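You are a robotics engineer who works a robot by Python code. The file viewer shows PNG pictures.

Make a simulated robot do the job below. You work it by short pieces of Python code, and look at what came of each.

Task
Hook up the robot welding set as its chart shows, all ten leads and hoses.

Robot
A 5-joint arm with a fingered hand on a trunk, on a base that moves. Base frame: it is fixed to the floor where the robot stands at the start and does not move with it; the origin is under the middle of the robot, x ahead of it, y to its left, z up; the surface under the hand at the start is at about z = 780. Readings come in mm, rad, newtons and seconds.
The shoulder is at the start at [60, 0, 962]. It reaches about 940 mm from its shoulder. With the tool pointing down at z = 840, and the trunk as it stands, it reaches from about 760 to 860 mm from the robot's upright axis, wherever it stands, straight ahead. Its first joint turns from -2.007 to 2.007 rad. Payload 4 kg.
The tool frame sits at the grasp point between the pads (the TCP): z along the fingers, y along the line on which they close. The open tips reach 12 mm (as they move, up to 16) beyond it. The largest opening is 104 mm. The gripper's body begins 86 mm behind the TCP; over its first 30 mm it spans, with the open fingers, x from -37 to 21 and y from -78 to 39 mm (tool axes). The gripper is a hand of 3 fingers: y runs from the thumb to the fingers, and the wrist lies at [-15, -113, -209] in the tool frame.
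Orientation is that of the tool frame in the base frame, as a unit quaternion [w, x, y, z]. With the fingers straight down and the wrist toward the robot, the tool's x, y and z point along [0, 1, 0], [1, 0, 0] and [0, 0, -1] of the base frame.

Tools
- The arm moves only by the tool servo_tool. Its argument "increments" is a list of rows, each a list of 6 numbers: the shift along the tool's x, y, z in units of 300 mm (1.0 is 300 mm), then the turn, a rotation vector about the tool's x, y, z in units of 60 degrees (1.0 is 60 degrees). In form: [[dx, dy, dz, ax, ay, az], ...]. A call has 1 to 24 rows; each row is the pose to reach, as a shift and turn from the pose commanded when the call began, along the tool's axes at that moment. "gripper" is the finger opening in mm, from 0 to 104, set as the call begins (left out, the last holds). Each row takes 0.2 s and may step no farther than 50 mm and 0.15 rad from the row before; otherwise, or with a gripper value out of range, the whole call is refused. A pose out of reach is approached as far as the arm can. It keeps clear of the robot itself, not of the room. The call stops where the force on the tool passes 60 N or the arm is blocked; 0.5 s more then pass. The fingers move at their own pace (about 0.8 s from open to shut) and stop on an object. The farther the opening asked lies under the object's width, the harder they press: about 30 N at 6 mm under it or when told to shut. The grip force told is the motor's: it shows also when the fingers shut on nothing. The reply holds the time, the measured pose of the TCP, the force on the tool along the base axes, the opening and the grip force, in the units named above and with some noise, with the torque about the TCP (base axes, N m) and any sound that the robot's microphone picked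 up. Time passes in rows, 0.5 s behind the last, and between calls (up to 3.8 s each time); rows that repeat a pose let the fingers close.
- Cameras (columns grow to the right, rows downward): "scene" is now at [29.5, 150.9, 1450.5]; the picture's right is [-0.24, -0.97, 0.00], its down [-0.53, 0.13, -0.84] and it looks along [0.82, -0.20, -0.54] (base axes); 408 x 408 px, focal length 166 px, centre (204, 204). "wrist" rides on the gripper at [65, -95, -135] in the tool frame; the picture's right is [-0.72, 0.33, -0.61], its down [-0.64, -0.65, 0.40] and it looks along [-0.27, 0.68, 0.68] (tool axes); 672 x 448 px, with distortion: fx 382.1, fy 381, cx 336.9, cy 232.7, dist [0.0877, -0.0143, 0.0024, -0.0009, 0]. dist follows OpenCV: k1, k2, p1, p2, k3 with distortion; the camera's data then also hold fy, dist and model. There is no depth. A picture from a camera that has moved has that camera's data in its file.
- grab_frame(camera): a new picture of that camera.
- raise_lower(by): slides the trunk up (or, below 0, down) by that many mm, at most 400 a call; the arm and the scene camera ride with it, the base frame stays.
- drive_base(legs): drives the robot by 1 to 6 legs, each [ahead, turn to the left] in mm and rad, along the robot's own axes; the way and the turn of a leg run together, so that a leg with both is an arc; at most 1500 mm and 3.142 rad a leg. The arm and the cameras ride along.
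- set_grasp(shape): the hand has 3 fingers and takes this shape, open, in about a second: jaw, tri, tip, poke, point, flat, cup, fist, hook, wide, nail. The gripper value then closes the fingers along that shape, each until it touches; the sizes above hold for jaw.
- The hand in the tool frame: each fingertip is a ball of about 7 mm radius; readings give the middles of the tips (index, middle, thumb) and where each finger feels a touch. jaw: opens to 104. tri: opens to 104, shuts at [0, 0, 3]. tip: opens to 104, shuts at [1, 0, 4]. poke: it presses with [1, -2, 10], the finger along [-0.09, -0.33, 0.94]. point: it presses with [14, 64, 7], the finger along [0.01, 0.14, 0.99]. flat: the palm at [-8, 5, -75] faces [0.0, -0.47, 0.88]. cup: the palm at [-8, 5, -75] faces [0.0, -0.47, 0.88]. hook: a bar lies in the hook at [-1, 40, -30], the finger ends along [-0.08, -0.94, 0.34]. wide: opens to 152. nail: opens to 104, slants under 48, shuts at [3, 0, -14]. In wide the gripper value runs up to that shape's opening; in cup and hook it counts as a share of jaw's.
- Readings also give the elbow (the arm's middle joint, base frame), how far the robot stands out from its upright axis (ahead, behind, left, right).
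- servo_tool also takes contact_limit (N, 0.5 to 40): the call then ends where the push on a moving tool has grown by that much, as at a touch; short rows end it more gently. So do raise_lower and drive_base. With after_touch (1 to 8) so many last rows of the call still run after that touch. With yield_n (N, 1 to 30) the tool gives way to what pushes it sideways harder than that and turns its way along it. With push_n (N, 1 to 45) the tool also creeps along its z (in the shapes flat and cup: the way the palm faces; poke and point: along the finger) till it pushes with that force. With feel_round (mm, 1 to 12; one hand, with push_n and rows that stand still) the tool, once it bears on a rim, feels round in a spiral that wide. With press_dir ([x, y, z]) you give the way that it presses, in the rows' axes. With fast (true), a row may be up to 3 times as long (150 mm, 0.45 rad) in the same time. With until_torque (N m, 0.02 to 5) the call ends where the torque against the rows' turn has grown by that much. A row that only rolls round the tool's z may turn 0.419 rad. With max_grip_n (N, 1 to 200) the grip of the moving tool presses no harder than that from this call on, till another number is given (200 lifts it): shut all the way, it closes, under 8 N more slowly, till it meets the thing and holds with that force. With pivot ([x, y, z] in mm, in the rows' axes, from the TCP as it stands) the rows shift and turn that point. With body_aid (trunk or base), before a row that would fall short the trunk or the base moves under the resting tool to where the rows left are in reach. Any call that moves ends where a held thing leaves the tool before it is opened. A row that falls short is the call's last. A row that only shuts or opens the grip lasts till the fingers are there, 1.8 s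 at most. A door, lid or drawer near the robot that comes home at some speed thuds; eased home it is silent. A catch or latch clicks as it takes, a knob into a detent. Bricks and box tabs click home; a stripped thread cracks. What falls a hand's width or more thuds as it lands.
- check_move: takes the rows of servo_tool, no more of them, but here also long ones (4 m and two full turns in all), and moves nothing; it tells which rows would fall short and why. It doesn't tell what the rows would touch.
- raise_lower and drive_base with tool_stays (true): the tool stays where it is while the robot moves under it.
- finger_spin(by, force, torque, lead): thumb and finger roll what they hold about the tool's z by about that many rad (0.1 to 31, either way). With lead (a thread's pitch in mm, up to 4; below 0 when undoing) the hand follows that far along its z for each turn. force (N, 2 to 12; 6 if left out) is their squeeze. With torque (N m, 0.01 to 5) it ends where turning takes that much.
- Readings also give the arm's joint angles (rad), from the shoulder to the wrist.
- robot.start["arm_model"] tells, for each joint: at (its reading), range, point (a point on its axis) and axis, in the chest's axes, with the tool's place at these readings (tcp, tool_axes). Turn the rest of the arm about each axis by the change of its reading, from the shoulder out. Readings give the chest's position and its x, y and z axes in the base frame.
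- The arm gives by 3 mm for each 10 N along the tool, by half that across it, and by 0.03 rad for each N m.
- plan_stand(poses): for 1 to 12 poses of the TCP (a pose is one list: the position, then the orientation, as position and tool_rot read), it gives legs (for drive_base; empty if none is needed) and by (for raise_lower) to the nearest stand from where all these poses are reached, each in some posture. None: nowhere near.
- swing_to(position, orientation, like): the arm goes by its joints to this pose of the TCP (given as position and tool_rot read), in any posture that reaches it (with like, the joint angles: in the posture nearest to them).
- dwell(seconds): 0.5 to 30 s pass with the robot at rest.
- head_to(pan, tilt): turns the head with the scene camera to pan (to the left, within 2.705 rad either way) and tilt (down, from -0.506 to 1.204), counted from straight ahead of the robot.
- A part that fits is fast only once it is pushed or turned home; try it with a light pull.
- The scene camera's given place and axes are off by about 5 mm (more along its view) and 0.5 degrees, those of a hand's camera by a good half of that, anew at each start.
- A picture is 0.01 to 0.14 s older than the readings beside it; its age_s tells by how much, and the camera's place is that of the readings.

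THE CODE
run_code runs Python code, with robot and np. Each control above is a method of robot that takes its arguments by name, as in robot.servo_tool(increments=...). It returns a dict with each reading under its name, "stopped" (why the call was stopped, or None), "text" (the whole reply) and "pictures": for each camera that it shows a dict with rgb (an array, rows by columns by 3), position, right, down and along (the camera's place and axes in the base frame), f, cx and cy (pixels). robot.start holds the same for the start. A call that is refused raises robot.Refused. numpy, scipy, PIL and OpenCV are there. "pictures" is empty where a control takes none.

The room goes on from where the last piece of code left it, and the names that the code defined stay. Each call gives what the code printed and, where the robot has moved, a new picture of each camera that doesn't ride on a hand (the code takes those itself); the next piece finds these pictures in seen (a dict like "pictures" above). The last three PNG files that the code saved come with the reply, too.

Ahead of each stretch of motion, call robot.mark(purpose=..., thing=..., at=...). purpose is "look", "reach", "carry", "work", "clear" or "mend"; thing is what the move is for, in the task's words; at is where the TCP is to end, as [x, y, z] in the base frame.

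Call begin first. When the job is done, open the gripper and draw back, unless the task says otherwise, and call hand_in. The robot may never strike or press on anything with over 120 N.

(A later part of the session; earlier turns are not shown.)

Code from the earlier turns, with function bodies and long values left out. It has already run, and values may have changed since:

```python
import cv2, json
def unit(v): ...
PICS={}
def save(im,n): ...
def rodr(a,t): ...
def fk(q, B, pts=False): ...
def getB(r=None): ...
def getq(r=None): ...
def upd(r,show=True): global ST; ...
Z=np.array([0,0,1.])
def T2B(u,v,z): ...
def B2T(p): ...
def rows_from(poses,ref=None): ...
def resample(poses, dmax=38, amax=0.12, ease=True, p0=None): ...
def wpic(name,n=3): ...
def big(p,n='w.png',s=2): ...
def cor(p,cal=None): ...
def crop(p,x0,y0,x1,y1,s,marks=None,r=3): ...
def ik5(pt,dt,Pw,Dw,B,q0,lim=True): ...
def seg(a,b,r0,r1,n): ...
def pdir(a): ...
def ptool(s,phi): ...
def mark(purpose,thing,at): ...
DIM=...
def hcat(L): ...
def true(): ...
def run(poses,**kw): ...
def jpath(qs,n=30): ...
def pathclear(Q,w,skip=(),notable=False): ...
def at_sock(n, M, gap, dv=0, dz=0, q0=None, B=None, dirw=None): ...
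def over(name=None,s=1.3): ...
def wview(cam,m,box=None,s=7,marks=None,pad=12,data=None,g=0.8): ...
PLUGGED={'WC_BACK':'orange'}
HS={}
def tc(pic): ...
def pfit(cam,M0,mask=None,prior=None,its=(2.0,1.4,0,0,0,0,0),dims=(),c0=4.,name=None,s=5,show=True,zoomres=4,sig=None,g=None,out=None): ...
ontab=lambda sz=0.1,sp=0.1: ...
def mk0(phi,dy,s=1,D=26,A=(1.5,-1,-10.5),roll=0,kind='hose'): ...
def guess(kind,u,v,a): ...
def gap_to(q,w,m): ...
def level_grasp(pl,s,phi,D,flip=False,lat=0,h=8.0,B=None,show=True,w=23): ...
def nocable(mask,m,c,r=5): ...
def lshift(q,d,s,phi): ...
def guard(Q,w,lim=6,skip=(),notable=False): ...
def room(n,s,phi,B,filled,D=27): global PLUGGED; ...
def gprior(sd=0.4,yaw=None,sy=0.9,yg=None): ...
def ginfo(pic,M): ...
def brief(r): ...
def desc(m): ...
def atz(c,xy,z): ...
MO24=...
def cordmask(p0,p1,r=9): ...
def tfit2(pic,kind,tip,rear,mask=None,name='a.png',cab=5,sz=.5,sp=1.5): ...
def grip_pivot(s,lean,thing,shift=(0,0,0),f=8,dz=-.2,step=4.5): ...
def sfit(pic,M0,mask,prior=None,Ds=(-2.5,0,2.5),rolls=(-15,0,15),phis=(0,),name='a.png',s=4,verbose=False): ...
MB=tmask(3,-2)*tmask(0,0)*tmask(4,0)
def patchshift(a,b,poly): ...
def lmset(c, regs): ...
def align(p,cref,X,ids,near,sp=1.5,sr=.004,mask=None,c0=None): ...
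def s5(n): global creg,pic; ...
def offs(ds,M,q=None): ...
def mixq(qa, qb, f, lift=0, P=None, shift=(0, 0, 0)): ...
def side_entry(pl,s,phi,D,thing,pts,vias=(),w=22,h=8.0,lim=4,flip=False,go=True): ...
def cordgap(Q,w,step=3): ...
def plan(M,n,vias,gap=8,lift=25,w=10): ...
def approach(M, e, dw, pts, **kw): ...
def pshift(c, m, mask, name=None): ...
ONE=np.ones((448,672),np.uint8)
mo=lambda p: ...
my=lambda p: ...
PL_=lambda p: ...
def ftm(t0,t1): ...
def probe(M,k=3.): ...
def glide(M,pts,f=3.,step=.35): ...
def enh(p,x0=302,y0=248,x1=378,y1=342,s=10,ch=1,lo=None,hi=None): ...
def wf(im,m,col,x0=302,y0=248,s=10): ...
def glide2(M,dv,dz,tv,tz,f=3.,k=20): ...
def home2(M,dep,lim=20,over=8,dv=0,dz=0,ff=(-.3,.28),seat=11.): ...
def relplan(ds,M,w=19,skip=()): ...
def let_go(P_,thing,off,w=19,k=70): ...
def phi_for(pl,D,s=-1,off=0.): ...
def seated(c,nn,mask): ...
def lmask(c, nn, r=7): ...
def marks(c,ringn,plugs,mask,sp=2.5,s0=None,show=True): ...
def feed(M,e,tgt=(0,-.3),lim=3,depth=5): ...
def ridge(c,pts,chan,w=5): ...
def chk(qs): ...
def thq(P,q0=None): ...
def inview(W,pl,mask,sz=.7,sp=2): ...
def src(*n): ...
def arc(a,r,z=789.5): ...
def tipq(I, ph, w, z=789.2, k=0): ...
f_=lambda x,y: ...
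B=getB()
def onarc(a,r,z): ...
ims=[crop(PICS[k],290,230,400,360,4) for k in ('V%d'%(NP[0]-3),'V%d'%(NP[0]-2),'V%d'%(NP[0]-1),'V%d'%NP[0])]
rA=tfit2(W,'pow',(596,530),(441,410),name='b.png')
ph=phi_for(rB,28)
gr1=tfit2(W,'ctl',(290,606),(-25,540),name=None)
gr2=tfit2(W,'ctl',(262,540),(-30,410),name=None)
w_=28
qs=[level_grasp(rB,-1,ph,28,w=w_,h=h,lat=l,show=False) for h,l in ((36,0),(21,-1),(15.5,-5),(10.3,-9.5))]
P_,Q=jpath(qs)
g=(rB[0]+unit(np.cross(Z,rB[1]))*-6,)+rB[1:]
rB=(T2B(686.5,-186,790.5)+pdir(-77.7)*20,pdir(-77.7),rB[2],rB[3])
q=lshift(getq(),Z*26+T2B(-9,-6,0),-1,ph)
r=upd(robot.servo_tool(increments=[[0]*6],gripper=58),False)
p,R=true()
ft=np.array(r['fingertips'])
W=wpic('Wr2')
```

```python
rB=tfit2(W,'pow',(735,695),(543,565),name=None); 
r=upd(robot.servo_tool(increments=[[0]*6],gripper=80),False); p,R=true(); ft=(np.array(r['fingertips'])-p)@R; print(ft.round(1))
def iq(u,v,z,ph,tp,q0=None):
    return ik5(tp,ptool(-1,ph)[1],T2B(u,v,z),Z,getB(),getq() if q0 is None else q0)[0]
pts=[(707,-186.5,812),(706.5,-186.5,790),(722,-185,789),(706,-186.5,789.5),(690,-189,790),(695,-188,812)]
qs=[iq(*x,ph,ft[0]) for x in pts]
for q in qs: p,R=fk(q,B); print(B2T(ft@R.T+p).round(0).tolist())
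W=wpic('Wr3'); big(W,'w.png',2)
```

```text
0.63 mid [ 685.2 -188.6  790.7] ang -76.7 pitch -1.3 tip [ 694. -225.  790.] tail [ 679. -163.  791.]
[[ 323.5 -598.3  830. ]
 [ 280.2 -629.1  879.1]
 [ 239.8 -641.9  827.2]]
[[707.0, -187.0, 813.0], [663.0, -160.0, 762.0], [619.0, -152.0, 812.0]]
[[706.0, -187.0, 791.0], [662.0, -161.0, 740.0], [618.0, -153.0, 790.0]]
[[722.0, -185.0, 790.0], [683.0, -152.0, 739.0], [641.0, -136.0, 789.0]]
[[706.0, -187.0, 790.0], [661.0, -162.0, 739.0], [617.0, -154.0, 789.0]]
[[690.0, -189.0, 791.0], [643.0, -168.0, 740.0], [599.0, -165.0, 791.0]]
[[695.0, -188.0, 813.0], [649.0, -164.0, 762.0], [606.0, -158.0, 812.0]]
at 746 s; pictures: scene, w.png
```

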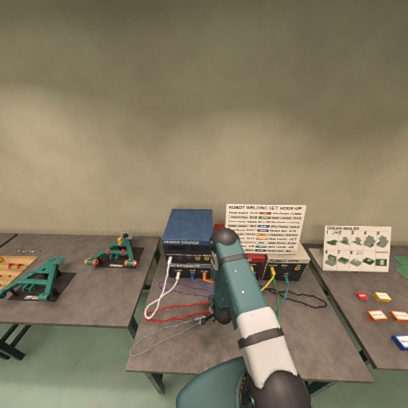

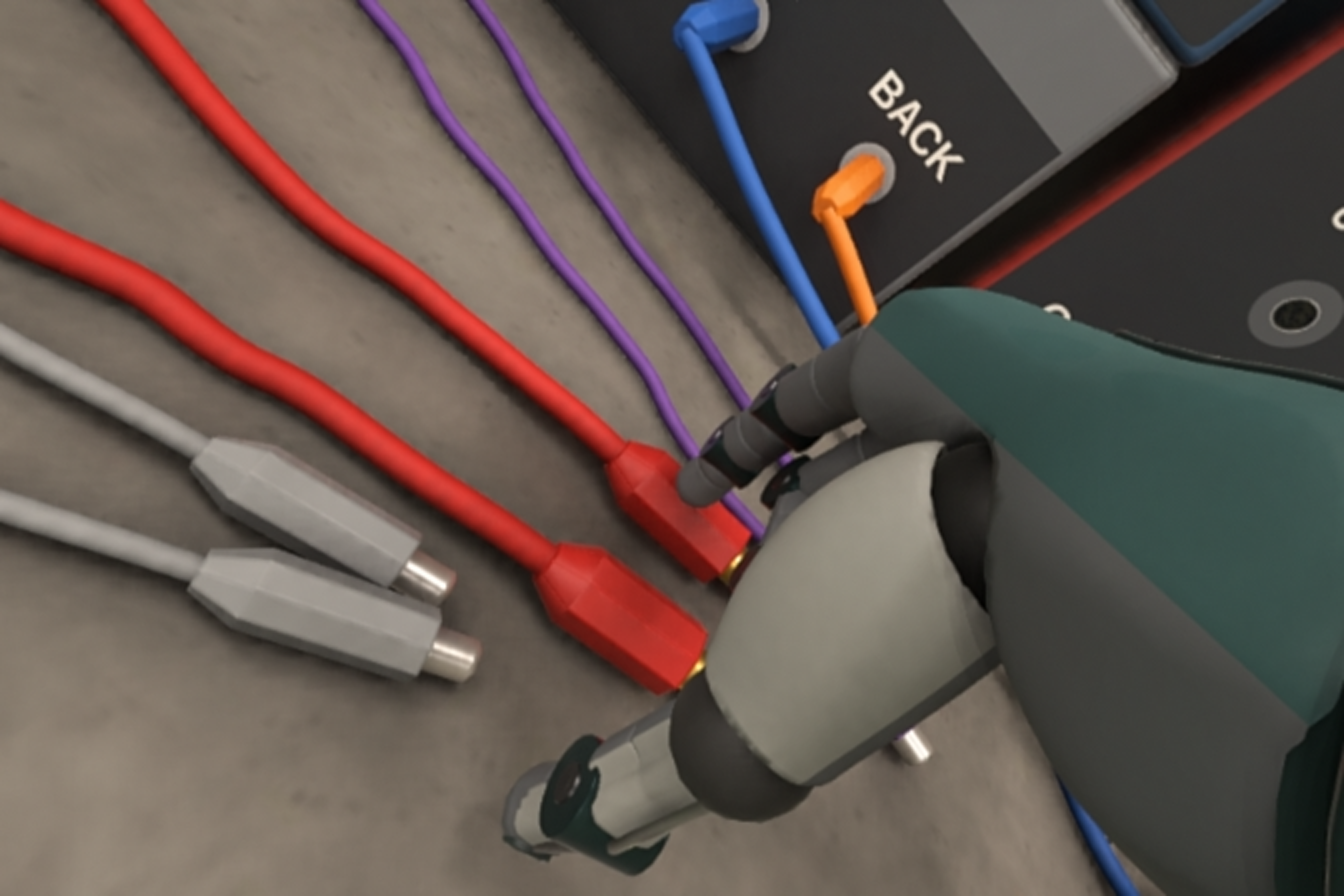

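```python
ft=np.array(r['fingertips']); print(ft); p,R=true(); print(B2T(ft@R.T+p).round(0).tolist())
pts=[(706,-186.5,806),(706,-186.5,790),(722,-185,789),(706,-186.5,789.5),(689,-189,790),(694,-188,808)]
qs=[iq(*x,ph,ft[0]) for x in pts]
T_=[B2T(ft@fk(q,B)[1].T+fk(q,B)[0]) for q in qs]
for t in T_: print(t.round(0).tolist())
assert all(t[2,2]>787.3 and t[1,2]>815 for t in T_)
mark('reach','red lead, first plug: draw it clear of its neighbour',fk(qs[4],B)[0])
r=run(resample(jpath(qs[:2])[0],6,.05),contact_limit=3.5)
if not r['stopped']: r=run(resample(jpath([qs[2]])[0],6,.05)+resample([fk(q,B) for q in np.linspace(qs[2],qs[4],30)],7,.05)+resample([fk(q,B) for q in np.linspace(qs[4],qs[5],30)],9,.05))
W=wpic('Wr4'); big(W,'w.png',2)
```

```text
[[ -0.1  46.5   3.7]
 [ -8.8  -4.3 -47.2]
 [ -0.4 -48.    2.9]]
[[721.0, -178.0, 811.0], [673.0, -199.0, 862.0], [628.0, -197.0, 813.0]]
[[706.0, -187.0, 807.0], [658.0, -207.0, 857.0], [613.0, -205.0, 808.0]]
[[706.0, -187.0, 791.0], [658.0, -207.0, 841.0], [613.0, -205.0, 792.0]]
[[722.0, -185.0, 790.0], [674.0, -205.0, 840.0], [629.0, -203.0, 791.0]]
[[706.0, -187.0, 790.0], [658.0, -207.0, 841.0], [613.0, -205.0, 791.0]]
[[689.0, -189.0, 791.0], [641.0, -210.0, 841.0], [596.0, -208.0, 792.0]]
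[[694.0, -188.0, 809.0], [646.0, -209.0, 859.0], [601.0, -207.0, 810.0]]
t 748.3 stop None T [ 660.5 -194.7  792.9] F [-0.6 -0.7  0.4] w 80.6 ff 0.0 q [ 0.04  1.29  2.2  -1.    0.07]
t 751.5 stop None T [ 647.4 -195.6  813.9] F [0.8 0.1 0.2] w 80.8 ff 0.1 q [ 0.03  1.24  2.28 -1.02  0.08]
at 752 s; pictures: scene, w.png
```

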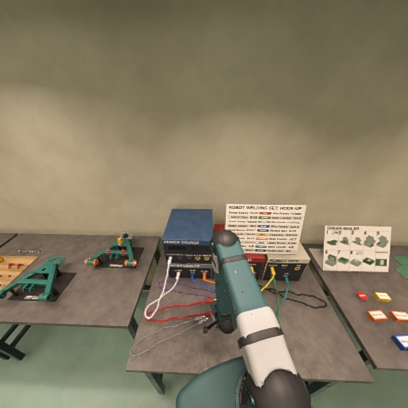

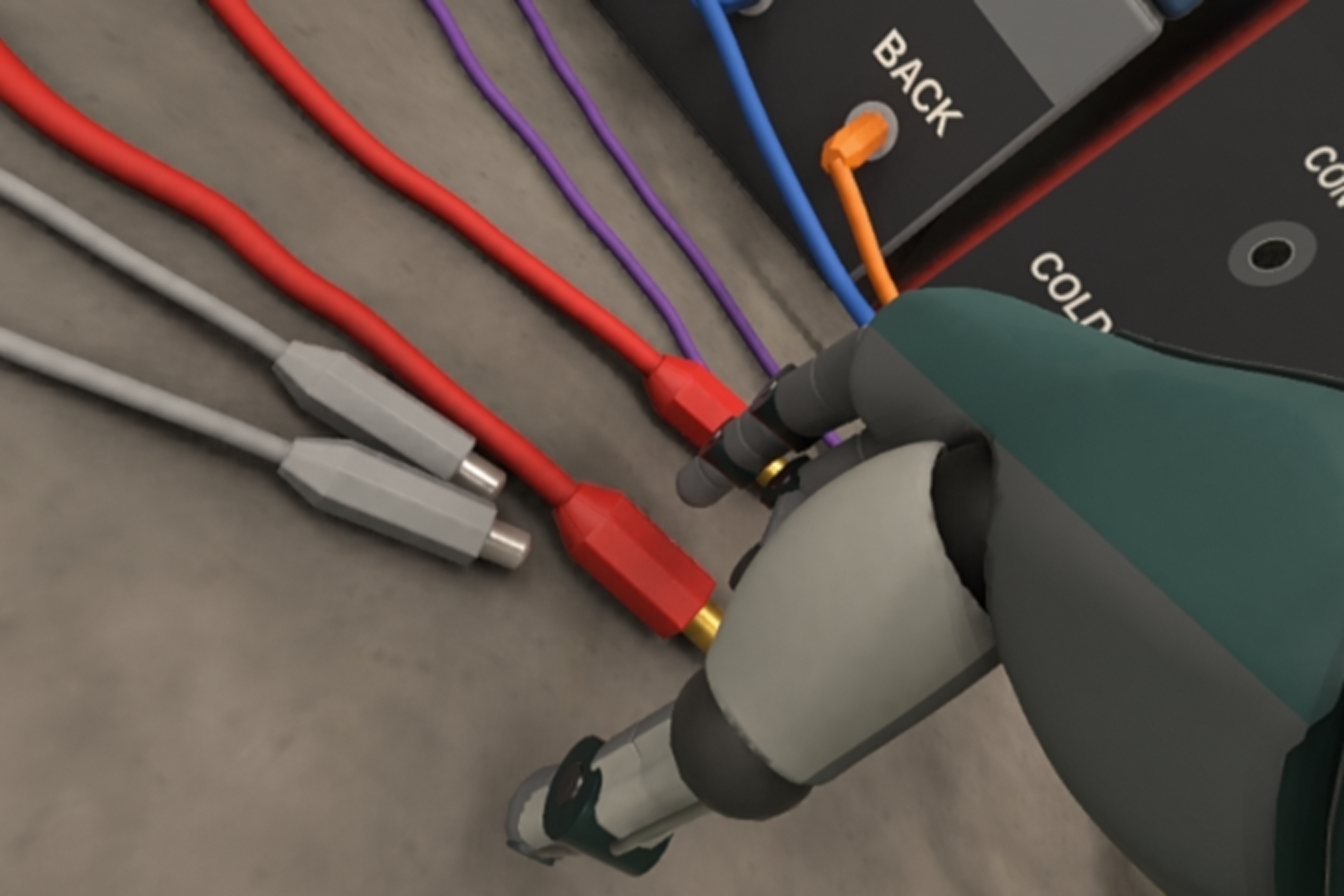

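```python
def hand_sph(w):
    y=w/2+7; S=[]
    tip=(2.5,y,-13.5); dip=(3.5,y+17,-19.5); pip=(8,y*.5+31,-40); mcp=(12,26,-70)
    S+=[seg(tip,dip,7.5,9,3),seg(dip,pip,9,10,4),seg(pip,mcp,10,13,5)]
    S+=[seg((-9,-4,-50),(-10,1,-32),8,8.5,3),seg((-10,1,-32),(-11,27,-32),8.5,9.5,4),seg((-11,27,-32),(-16,26,-70),10,13,5)]
    tip=(2,-y,-14.5); ip=(1,-y-20,-24); mp=(0,-y*.4-35,-52); cm=(0,-33,-85)
    S+=[seg(tip,ip,8,10,4),seg(ip,mp,10,12,4),seg(mp,cm,13,19,4)]
    for x in(-18,3): S+=[seg((x,20,-80),(x,-45,-110),19,19,5)]
    S+=[seg((-15,-40,-112),(-15,-71,-153),28,34,4),seg((-15,-71,-153),(-15,-113,-209),38,47,4),np.array([[69.5,-106,-146,17]]),seg((69,-106,-146),(0,-80,-150),7,7,5)]
    return np.vstack(S)
HS.clear()
mk_=ONE.copy(); cv2.fillPoly(mk_,[np.array([(353,330),(362,300),(372,280),(420,250),(420,400),(330,400)])],0)
rB=tfit2(W,'pow',(722,642),(563,497),mask=mk_,cab=6); c=cor(W); print(atz(c,(652,370),790.5),atz(c,(775,472),790.5))
rA=guess('pow',*(np.array(atz(c,(652,370),790.5))[:2]*.55+np.array(atz(c,(775,472),790.5))[:2]*.45),-75); 
ph=phi_for(rB,27.5); q=level_grasp(rB,-1,ph,27.5,w=27,h=10.2); print(gap_to(q,27,rA),gap_to(q,27,gr1))
```

```text
0.53 mid [ 673.5 -189.8  791.3] ang -84.0 pitch -1.2 tip [ 677. -227.  791.] tail [ 671. -164.  792.]
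(np.float64(734.0), np.float64(-153.0), np.float64(790.0)) (np.float64(747.0), np.float64(-208.0), np.float64(790.0))
phi -6.826502526974438 e 0.0 off -0.0 q [ 0.03  1.34  2.12 -0.98  0.2 ] own (-1.8, 14) [('WC_BACK', 115.7, 6), ('WF_COLD', 123.4, 36)]
(9.7, 2) (10.6, 24)
at 752 s; pictures: a.png
```

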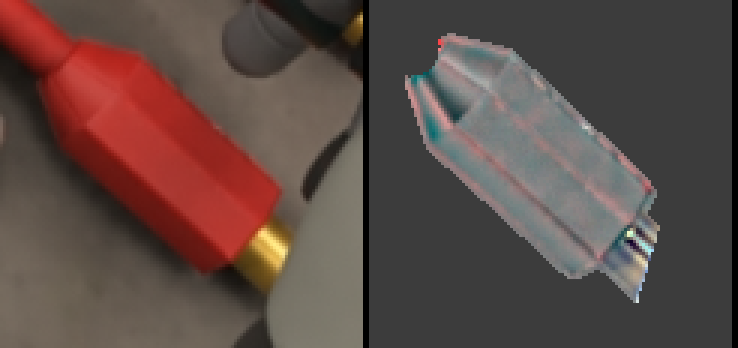

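```python
ph=-6.
qg=level_grasp(rB,-1,ph,27.5,w=28,h=12); qs=[lshift(qg,Z*20,-1,ph),lshift(qg,Z*4,-1,ph),lshift(qg,-Z*1.2,-1,ph)]
mark('reach','red lead, first plug',fk(qg,B)[0]); P_,Q=jpath(qs)
r=run(resample(P_[:31],6,.1,ease=False),gripper=28); r=run(resample(jpath(qs[1:])[0],4,.05),contact_limit=3)
W=wpic('Wr5'); big(W,'w.png',2); rB2=inview(W,rB,nocable(MO24,rB,cor(W),7))
```

```text
phi -6.0 e 0.0 off 1.2 q [ 0.02  1.34  2.12 -0.97  0.17] own (-1.4, 14) [('WC_BACK', 115.3, 6), ('WF_COLD', 123.5, 36)]
t 752.8 stop None T [ 666.3 -186.7  803.5] F [-0.9  0.2  0.4] w 31.9 ff 14.9 q [ 0.02  1.25  2.21 -0.96  0.15]
t 755.2 stop stopped in row 9: the force on the tool changed by as much a T [ 673.4 -183.9  778. ] F [0.2 0.5 2.3] w 27.5 ff 0.1 q [ 0.03  1.34  2.13 -0.98  0.17]
    touch: [-, [-10.0, 2.9, -24.0], -]
0.66 mid [ 673.7 -190.2  790.7] ang -84.8 pitch -1.4 tip [ 677. -228.  790.] tail [ 671. -164.  791.] D 26.6 axis [  2.   -0.7 -11.2] yaw -1.9
at 755 s; pictures: scene, w.png, a.png
```

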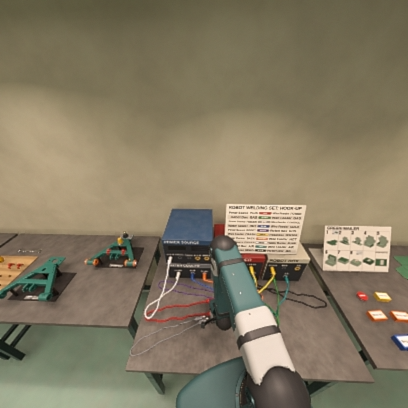

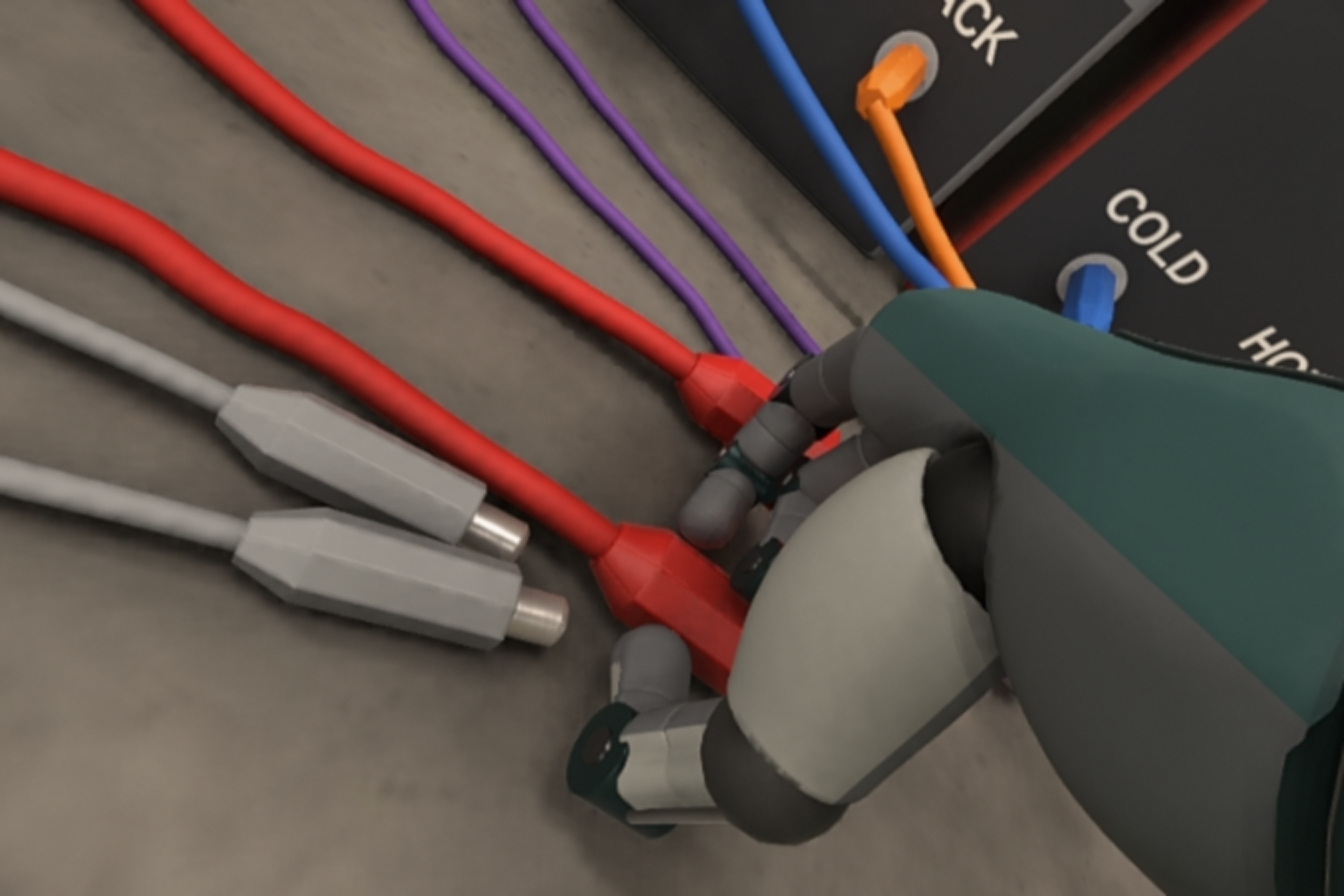

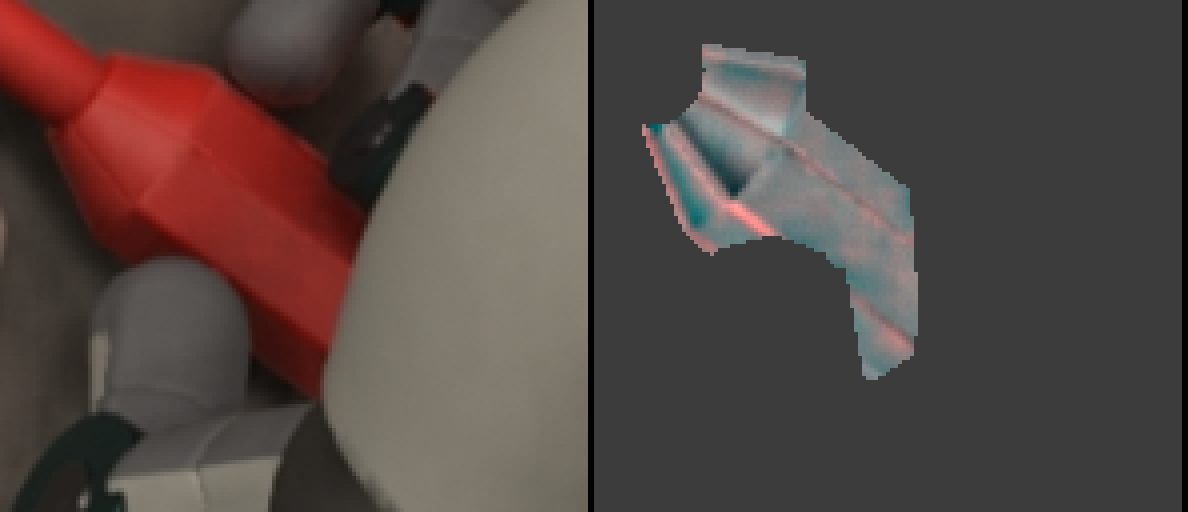

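```python
grip_pivot(-1,31,'red lead, first plug',shift=T2B(11,-5,0),dz=-1.6)
W=wpic('Wr6'); big(W,'w.png',2)
```

```text
t 756.9 stop None T [ 672.6 -185.   779. ] F [ 0.5 -0.8  1.7] w 15.7 ff 7.5 q [ 0.02  1.33  2.13 -0.98  0.17]
    touch: [[1.1, 9.9, -11.5], -, [0.8, -11.5, -10.7]]
t 759.8 stop None T [ 690.4 -193.3  781. ] F [0.5 0.4 0.1] w 15.1 ff 7.5 q [-0.03  1.4   2.12 -1.19 -0.78]
    touch: [[3.4, 10.7, -13.9], -, [-0.4, -11.6, -11.2]]
t 760.7 stop None T [ 691.  -192.9  780.8] F [ 0.5  0.3 -0.2] w 12.5 ff 30.2 q [-0.03  1.4   2.12 -1.19 -0.78]
    touch: [[2.4, 10.2, -11.2], -, [0.4, -11.3, -11.4]]
at 761 s; pictures: scene, w.png
```

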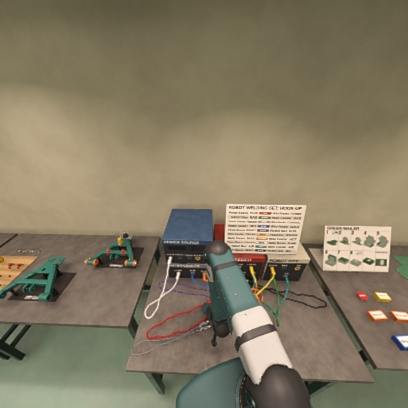

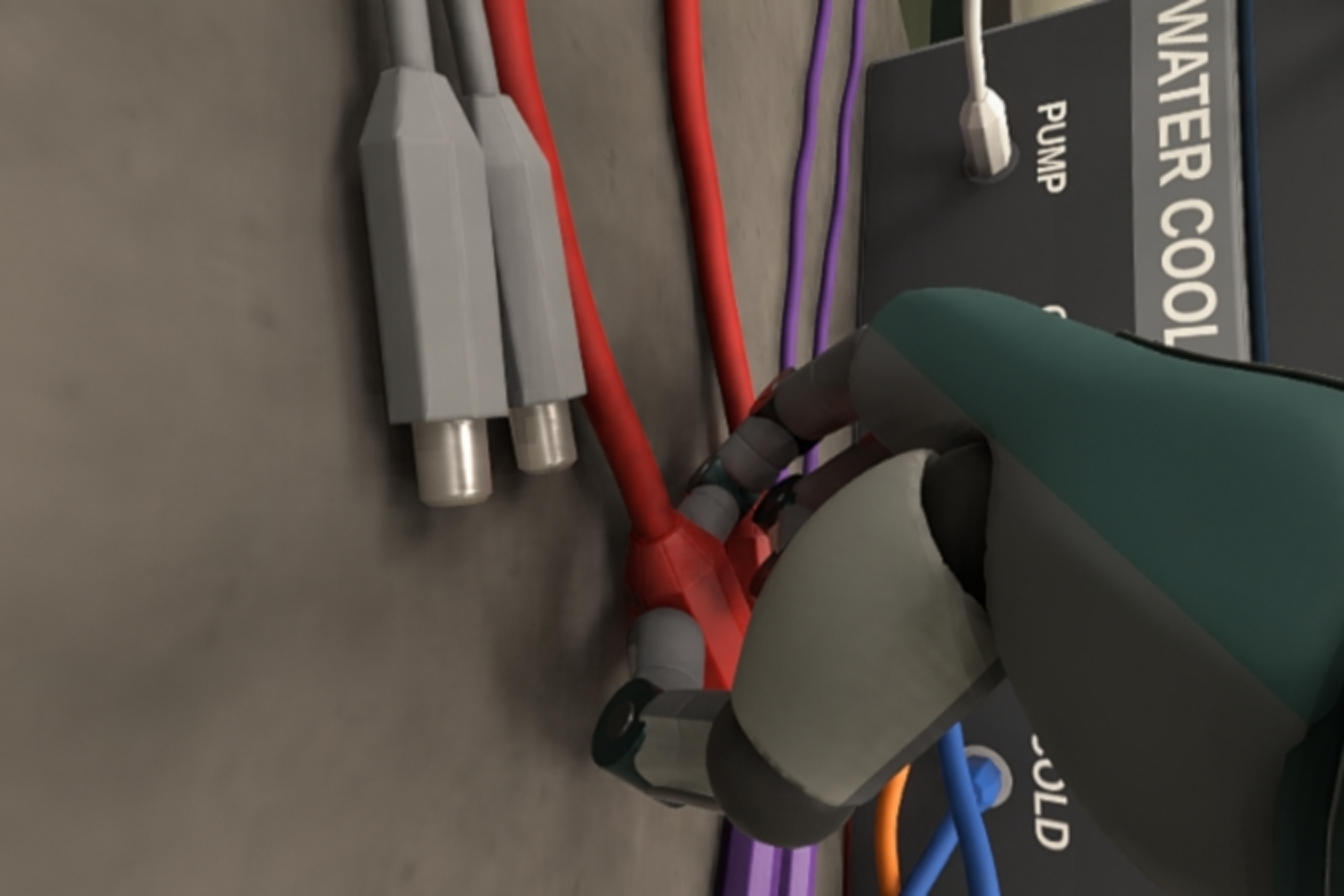

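```python
FITKW={}; MT_=MB*cordmask((655,520),(600,380),11)
M=sfit(W,mk0(25,0,-1,27,A=(2.,-.7,-11.5),kind='pow'),MT_,prior=gprior(sd=.2,sy=.6,yg=-.6,yaw=-3.5),phis=(-6,0,6))
n='PS_PLUS'; print([(s_,room(n,s_,np.degrees(np.arcsin(M[1][2])),B,list(PLUGGED),27)) for s_ in (-1,)])
qa=getq(); qe,e=at_sock(n,M,23,dz=20); print(qe.round(2),e)
qs=[mixq(qa,qe,.05,P=(688,-187,830)),mixq(qa,qe,.5,P=(715,-150,930)),mixq(qa,qe,.92,P=(770,-110,995)),qe]
P_,Q=jpath(qs); print(pathclear(Q[10:],13),cordgap(Q,13)); Pr=resample(P_,30,.12); print(len(Pr)); print(robot.check_move(increments=rows_from(Pr,true()))['text'][:200])
```

```text
[(np.float64(0.71), [-42.3, -1.6, -3.9]), (np.float64(0.74), [-40.9, -1.5, -3.4]), (np.float64(0.74), [-42.9, -1.8, -0.4]), (np.float64(0.77), [-41.0, -2.1, 4.4])]
   cost 0.71   A [  3.2  -0.6 -11.9] D 28.6 phi 9.1 yaw -3.4 tip [-42.3  -1.5  -4.6]
[(-1, (np.float64(2.885350700154071e-13), [('PS', -3.5, 50), ('WF', 74.9, 27)], np.float64(-34.300176649923706)))]
[-0.14  0.86  1.59  0.57 -1.26] 5.011203614047482e-13
[('table', 31.3, (0, 0)), ('PS', 38.4, (47, 110)), ('WC_BACK', 90.1, (2, 21))] {'yarch': ((160.4, 27), 15), 'teal1': ((167.8, 27), 6), 'oloop': ((207.1, 27), 3), 'black': ((297.2, 27), 18), 'g2': ((223.3, 50), 0), 'g1': ((184.4, 27), 12), 'y2': ((179.4, 27), 15)}
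15
every row is in reach
fingertips at the last pose, as now bent (base frame): [[804.0, 139.0, 1000.0], [805.0, 152.0, 1047.0], [812.0, 117.0, 1019.0]]
at 761 s; pictures: scene, a.png
```

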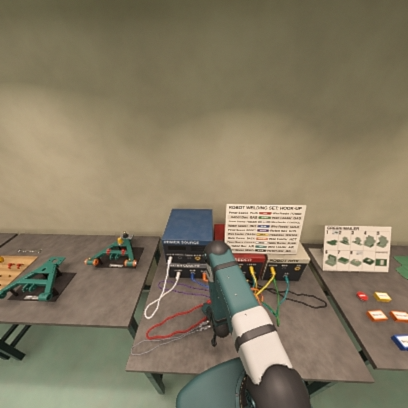

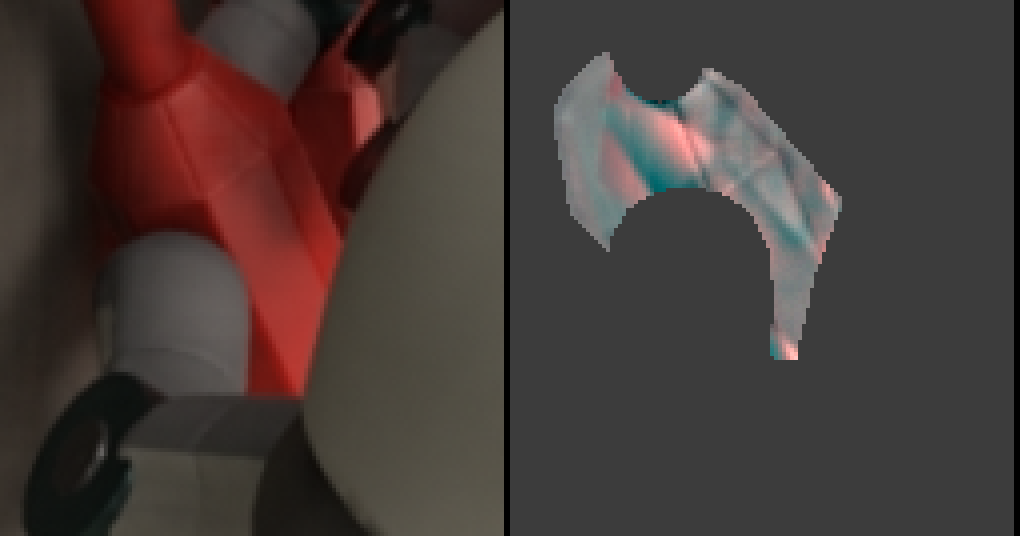

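```python
mk_=MT_.copy(); cv2.fillPoly(mk_,[np.array([(360,268),(366,284),(375,310),(400,310),(400,250),(365,250)])],0)
M=sfit(W,mk0(28,0,-1,27,A=(2.,-.7,-11.5),kind='pow'),mk_,prior=gprior(sd=.2,sy=.6,yg=-.6,yaw=-3.5),phis=(-8,0,5),rolls=(-22,-11,0,11))
```

```text
[(np.float64(0.7), [-42.2, -1.8, -1.8]), (np.float64(0.72), [-40.5, -1.7, -1.6]), (np.float64(0.74), [-41.2, -2.1, 2.0]), (np.float64(0.75), [-42.7, -1.9, 1.1])]
   cost 0.7   A [  3.4  -0.6 -11.2] D 29.2 phi 10.9 yaw -3.4 tip [-42.5  -1.7  -2.4]
at 761 s; pictures: a.png
```

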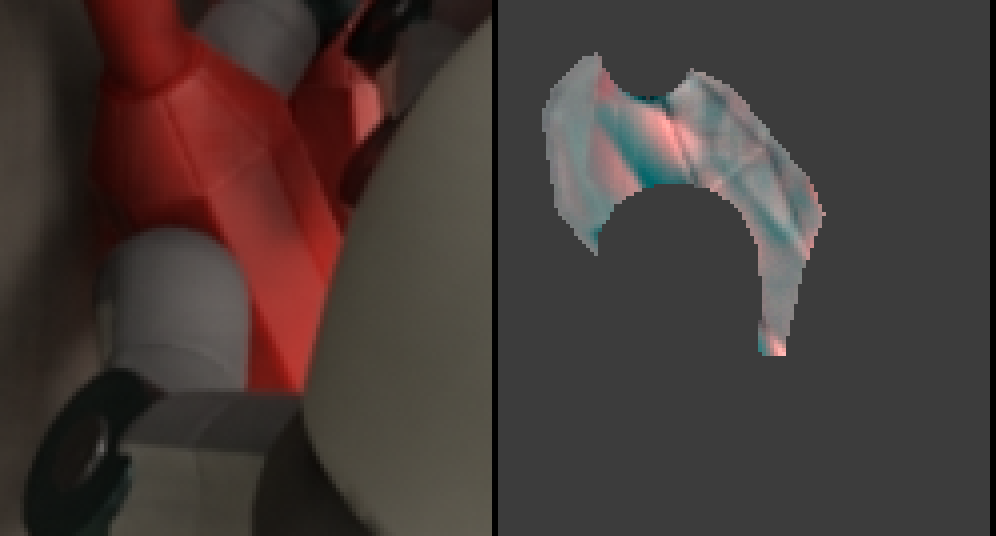

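```python
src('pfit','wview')
ims=[]
for ph_ in (11,20,28):
    best=[]
    for ro in (-22,-11,0,11):
        m0=mk0(ph_,-.04,-1,27,A=(2.,-.7,-11.5),kind='pow',roll=ro); pr_0=gprior(sd=.3,sy=1.,yg=-.6,yaw=-3.)
        m,cost=pfit(tc(W),m0,mk_,prior=lambda m:np.r_[pr_0(m),(np.degrees(np.arcsin(m[1][2]))-ph_)/.1],its=(2,1.4,1,0,0,0),show=False); best.append((cost,m))
    cost,m=min(best,key=lambda x:x[0]); print(ph_,round(cost,2),end=''); ginfo(W,m); ims.append(wview(tc(W),m,box=(300,245,390,355),s=6))
save(hcat(ims),'w.png')
```

```text
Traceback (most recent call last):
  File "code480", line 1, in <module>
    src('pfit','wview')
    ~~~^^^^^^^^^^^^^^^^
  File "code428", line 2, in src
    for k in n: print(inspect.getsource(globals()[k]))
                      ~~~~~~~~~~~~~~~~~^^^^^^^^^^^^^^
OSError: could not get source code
at 761 s; pictures: none, as the robot has not moved
```

```python
ims=[]
for ph_ in (11,20,28):
    best=[]
    for ro in (-22,-11,0,11):
        m0=mk0(ph_,-.04,-1,27,A=(2.,-.7,-11.5),kind='pow',roll=ro); pr_0=gprior(sd=.3,sy=1.,yg=-.6,yaw=-3.)
        m,cost=pfit(tc(W),m0,mk_,prior=lambda m:np.r_[pr_0(m),(np.degrees(np.arcsin(m[1][2]))-ph_)/.1],its=(2,1.4,1,0,0,0),show=False); best.append((cost,m))
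    cost,m=min(best,key=lambda x:x[0]); print(ph_,round(cost,2),end=''); ginfo(W,m); ims.append(wview(tc(W),m,box=(300,245,390,355),s=6))
save(hcat(ims),'w.png')
```

```text
11 0.71   A [  3.4  -0.6 -11.4] D 28.6 phi 11.0 yaw -3.2 tip [-41.9  -1.5  -2.5]
20 0.76   A [  3.8  -0.6 -11.5] D 29.2 phi 20.0 yaw -1.9 tip [-40.1  -1.1   4.4]
28 0.85   A [  3.7  -0.5 -12.7] D 29.1 phi 28.0 yaw -2.1 tip [-37.5  -1.7   9.1]
at 761 s; pictures: w.png
```

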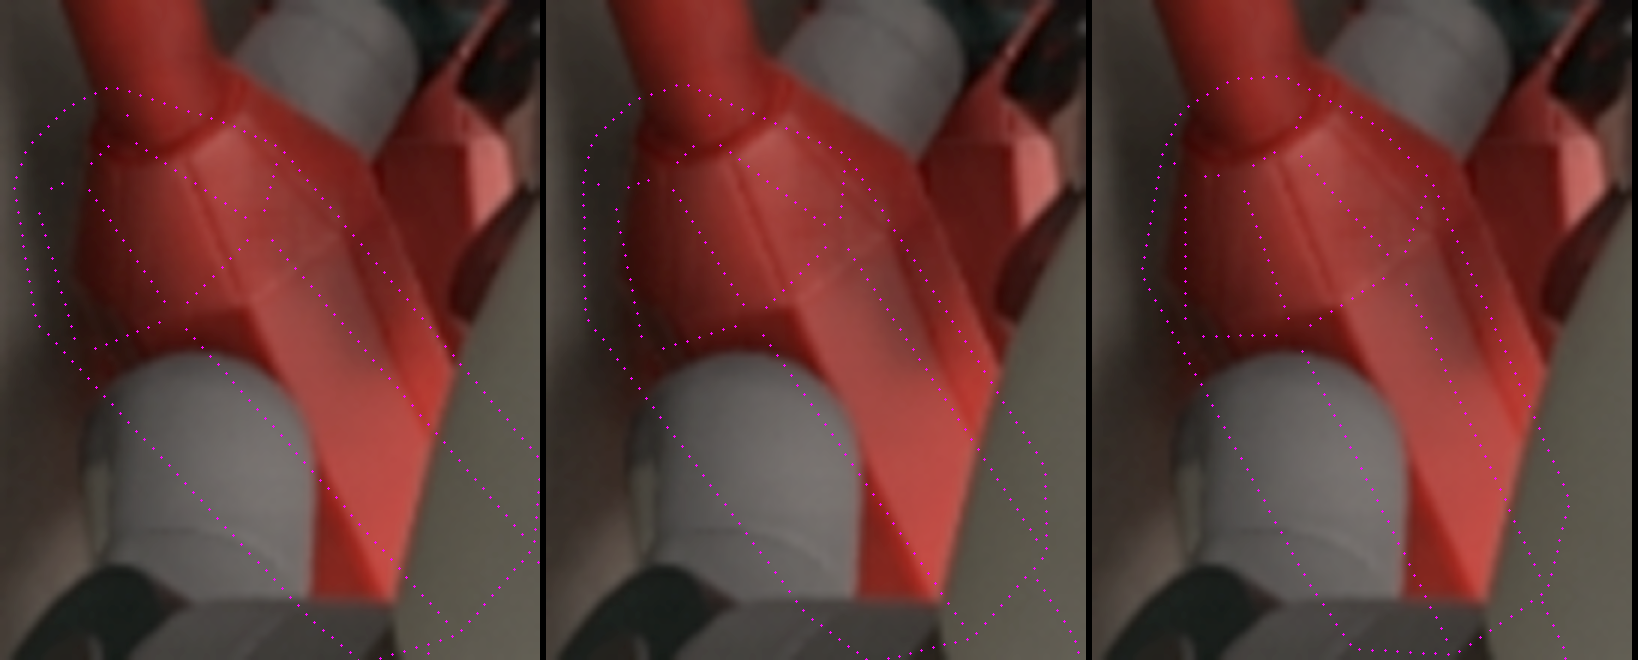

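```python
M=sfit(W,mk0(26,-.04,-1,27,A=(2.,-.7,-14.7),kind='pow'),mk_,prior=gprior(sd=.2,sy=.8,yg=-.6,yaw=-3.),rolls=(-22,-11,0,11)); save(wview(tc(W),M,box=(300,245,390,355),s=6),'w.png')
print(room(n,-1,np.degrees(np.arcsin(M[1][2])),B,list(PLUGGED),27))
qa=getq(); qe,e=at_sock(n,M,23,dz=20)
qs=[mixq(qa,qe,.05,P=(688,-187,830)),mixq(qa,qe,.5,P=(715,-150,930)),mixq(qa,qe,.92,P=(770,-110,995)),qe]
P_,Q=jpath(qs); print(pathclear(Q[10:],13)); Pr=resample(P_,30,.12); print(len(Pr))
```

```text
[(np.float64(0.83), [-37.3, -2.1, 2.2]), (np.float64(0.84), [-43.0, -1.4, -2.2]), (np.float64(0.84), [-36.8, -1.9, 4.3]), (np.float64(0.86), [-42.1, -1.6, -0.8])]
   cost 0.84   A [  1.9  -0.6 -16.5] D 26.8 phi 23.5 yaw -2.7 tip [-38.7  -1.8   1.1]
(np.float64(5.242176772770876e-13), [('PS', 12.8, 19), ('WF', 74.0, 27)], np.float64(-31.238343023419223))
[('table', 28.3, (0, 0)), ('PS', 52.5, (19, 110)), ('WF', 96.4, (27, 110))]
13
at 761 s; pictures: a.png, w.png
```

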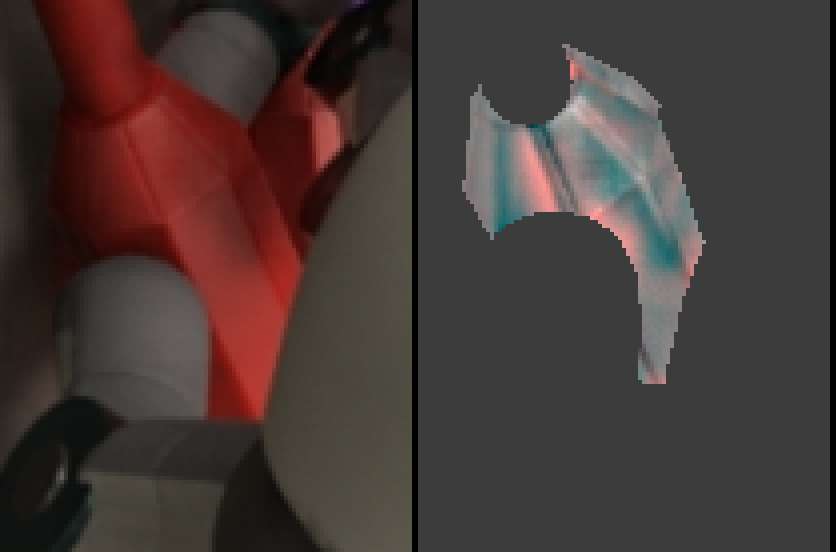

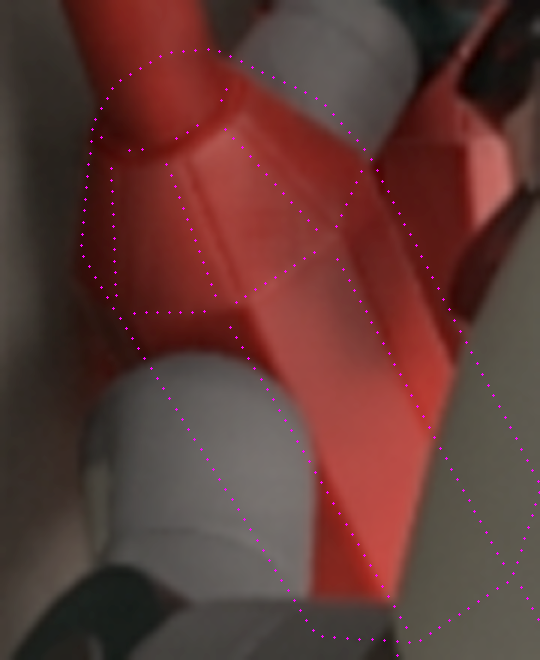

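```python
print(DIM); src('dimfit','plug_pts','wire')
for key,m0 in (('Wr0',guess('pow',686.5,-186,-77.7)),('Wr0',guess('pow',728.2,-178.8,-84.3)),('Wx4',guess('pow',686.5,-186,-77.7))):
    c=cor(PICS[key]); m=m0
    best=[]
    for ro in (-15,0,15):
        m,cost=pfit(c,(m0[0],m0[1],rodr(m0[1],np.radians(ro))@Z,m0[3]),nocable(MO24,m0,c,5),prior=ontab(.5,1.5),its=(3,2,1.4,1,0,0,0),show=False); best.append((cost,m))
    m=min(best,key=lambda x:x[0])[1]
    m,cost=pfit(c,m,nocable(MO24,m,c,5),prior=ontab(.3,1.5),its=(0,)*8,dims=('W','L','Lt','Wr','Dp','Lp'),show=False,name='a.png',s=6); print(key,round(cost,2),{k:round(v,2) for k,v in m[3].items()},desc(m))
save(wview(c,m,s=9),'w.png')
```

```text
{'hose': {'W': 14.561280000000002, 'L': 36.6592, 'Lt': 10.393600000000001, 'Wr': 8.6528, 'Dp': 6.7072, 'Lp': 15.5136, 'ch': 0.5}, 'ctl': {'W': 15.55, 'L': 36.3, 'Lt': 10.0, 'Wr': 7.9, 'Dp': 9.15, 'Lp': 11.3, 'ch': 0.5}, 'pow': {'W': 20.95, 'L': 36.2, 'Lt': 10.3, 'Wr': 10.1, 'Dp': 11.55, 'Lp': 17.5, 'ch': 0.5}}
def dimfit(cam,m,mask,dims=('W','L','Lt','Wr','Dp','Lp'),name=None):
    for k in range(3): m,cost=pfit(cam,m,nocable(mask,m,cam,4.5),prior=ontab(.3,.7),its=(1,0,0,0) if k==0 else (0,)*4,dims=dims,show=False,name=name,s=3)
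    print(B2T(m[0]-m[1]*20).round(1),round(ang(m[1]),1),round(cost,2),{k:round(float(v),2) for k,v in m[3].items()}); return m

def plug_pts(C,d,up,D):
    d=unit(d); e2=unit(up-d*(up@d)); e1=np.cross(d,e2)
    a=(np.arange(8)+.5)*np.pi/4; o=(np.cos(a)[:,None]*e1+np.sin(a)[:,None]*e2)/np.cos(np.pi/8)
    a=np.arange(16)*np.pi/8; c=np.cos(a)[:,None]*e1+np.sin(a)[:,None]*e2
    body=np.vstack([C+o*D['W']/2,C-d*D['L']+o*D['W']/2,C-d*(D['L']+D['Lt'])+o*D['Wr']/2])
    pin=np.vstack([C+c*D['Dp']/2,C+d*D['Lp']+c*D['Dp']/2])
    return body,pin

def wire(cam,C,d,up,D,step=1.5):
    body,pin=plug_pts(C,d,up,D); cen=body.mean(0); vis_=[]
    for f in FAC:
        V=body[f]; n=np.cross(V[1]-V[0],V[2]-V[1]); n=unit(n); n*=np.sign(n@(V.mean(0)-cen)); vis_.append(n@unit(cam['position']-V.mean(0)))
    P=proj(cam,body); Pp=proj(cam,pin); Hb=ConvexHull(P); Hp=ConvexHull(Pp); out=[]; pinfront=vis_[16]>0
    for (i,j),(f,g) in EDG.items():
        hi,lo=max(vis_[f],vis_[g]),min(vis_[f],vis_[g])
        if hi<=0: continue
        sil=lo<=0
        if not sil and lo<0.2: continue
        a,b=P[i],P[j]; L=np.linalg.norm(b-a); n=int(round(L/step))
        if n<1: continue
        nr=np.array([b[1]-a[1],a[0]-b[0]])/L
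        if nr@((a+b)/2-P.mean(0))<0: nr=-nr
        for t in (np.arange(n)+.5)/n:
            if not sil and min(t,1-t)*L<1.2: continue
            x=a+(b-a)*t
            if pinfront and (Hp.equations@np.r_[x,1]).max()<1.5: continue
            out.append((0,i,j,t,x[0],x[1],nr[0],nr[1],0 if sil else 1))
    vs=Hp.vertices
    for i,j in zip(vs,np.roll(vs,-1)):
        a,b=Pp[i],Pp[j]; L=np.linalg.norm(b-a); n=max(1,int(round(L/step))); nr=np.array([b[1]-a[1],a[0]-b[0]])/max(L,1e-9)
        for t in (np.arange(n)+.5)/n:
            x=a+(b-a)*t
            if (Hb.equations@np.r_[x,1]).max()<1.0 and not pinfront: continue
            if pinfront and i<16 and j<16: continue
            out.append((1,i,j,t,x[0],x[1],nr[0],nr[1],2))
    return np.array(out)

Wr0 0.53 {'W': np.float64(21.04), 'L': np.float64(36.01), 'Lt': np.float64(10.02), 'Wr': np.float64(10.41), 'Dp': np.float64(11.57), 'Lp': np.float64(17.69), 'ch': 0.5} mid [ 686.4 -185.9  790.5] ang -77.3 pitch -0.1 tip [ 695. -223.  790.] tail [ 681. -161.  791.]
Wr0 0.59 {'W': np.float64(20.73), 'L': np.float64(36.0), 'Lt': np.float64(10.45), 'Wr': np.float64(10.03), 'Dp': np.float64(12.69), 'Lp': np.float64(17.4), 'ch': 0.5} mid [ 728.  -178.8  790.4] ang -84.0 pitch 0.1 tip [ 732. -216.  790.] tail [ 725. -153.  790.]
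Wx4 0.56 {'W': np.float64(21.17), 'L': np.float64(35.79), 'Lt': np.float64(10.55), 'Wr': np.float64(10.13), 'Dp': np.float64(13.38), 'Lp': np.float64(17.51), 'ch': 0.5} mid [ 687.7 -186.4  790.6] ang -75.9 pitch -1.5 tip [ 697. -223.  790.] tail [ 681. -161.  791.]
at 761 s; pictures: a.png, w.png
```

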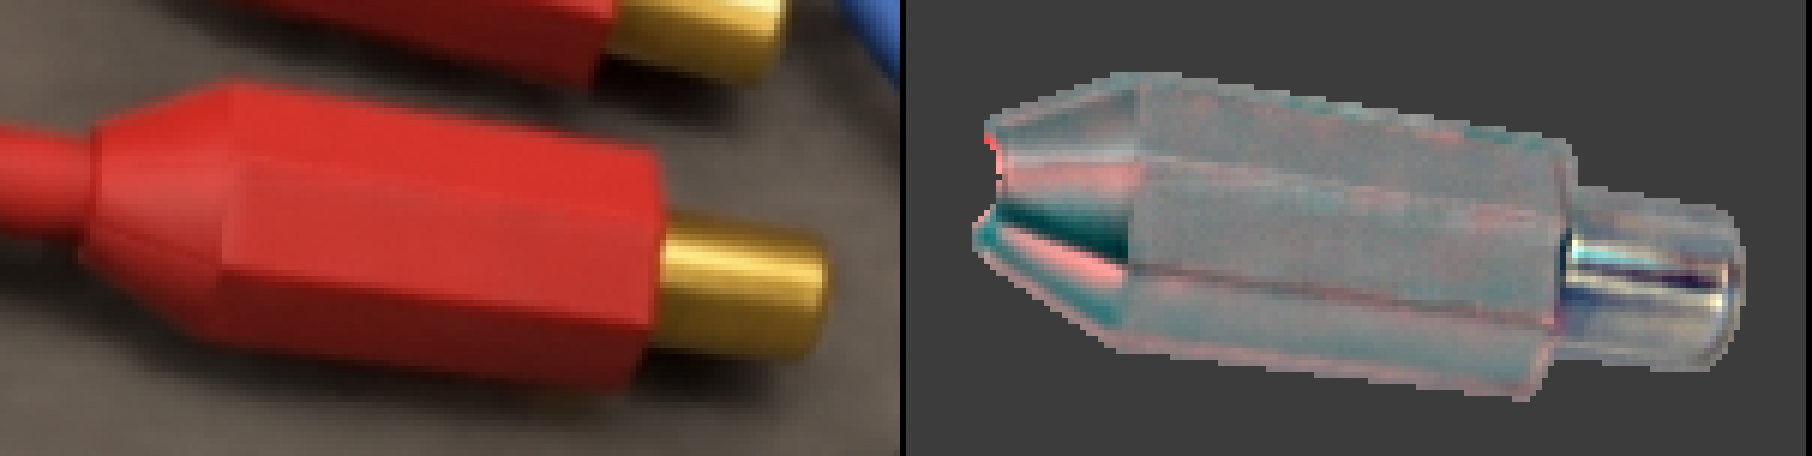

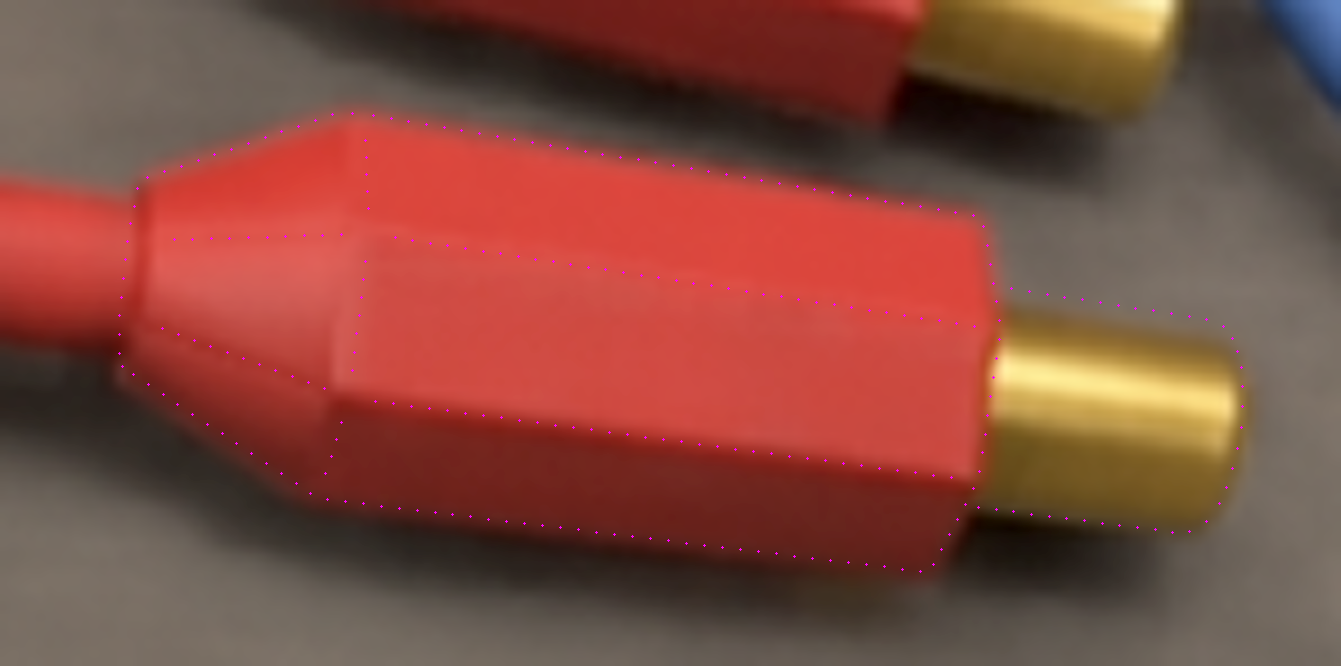

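```python
mark('carry','red lead, first plug, to Power Source PLUS',fk(qe,B)[0]); r=run(Pr)
pic=wpic('Wr7',5); big(pic,'w.png',2); save(crop(pic,300,245,390,355,9),'a.png')
```

```text
t 763.8 stop None T [ 822.8 -105.6  994.8] F [-0.1  0.7 -1.8] w 12.3 ff 29.8 q [-0.14  0.78  1.79  0.22 -1.4 ]
    touch: [[1.6, 10.7, -12.3], -, [0.8, -11.4, -14.5]]
at 764 s; pictures: scene, w.png, a.png
```

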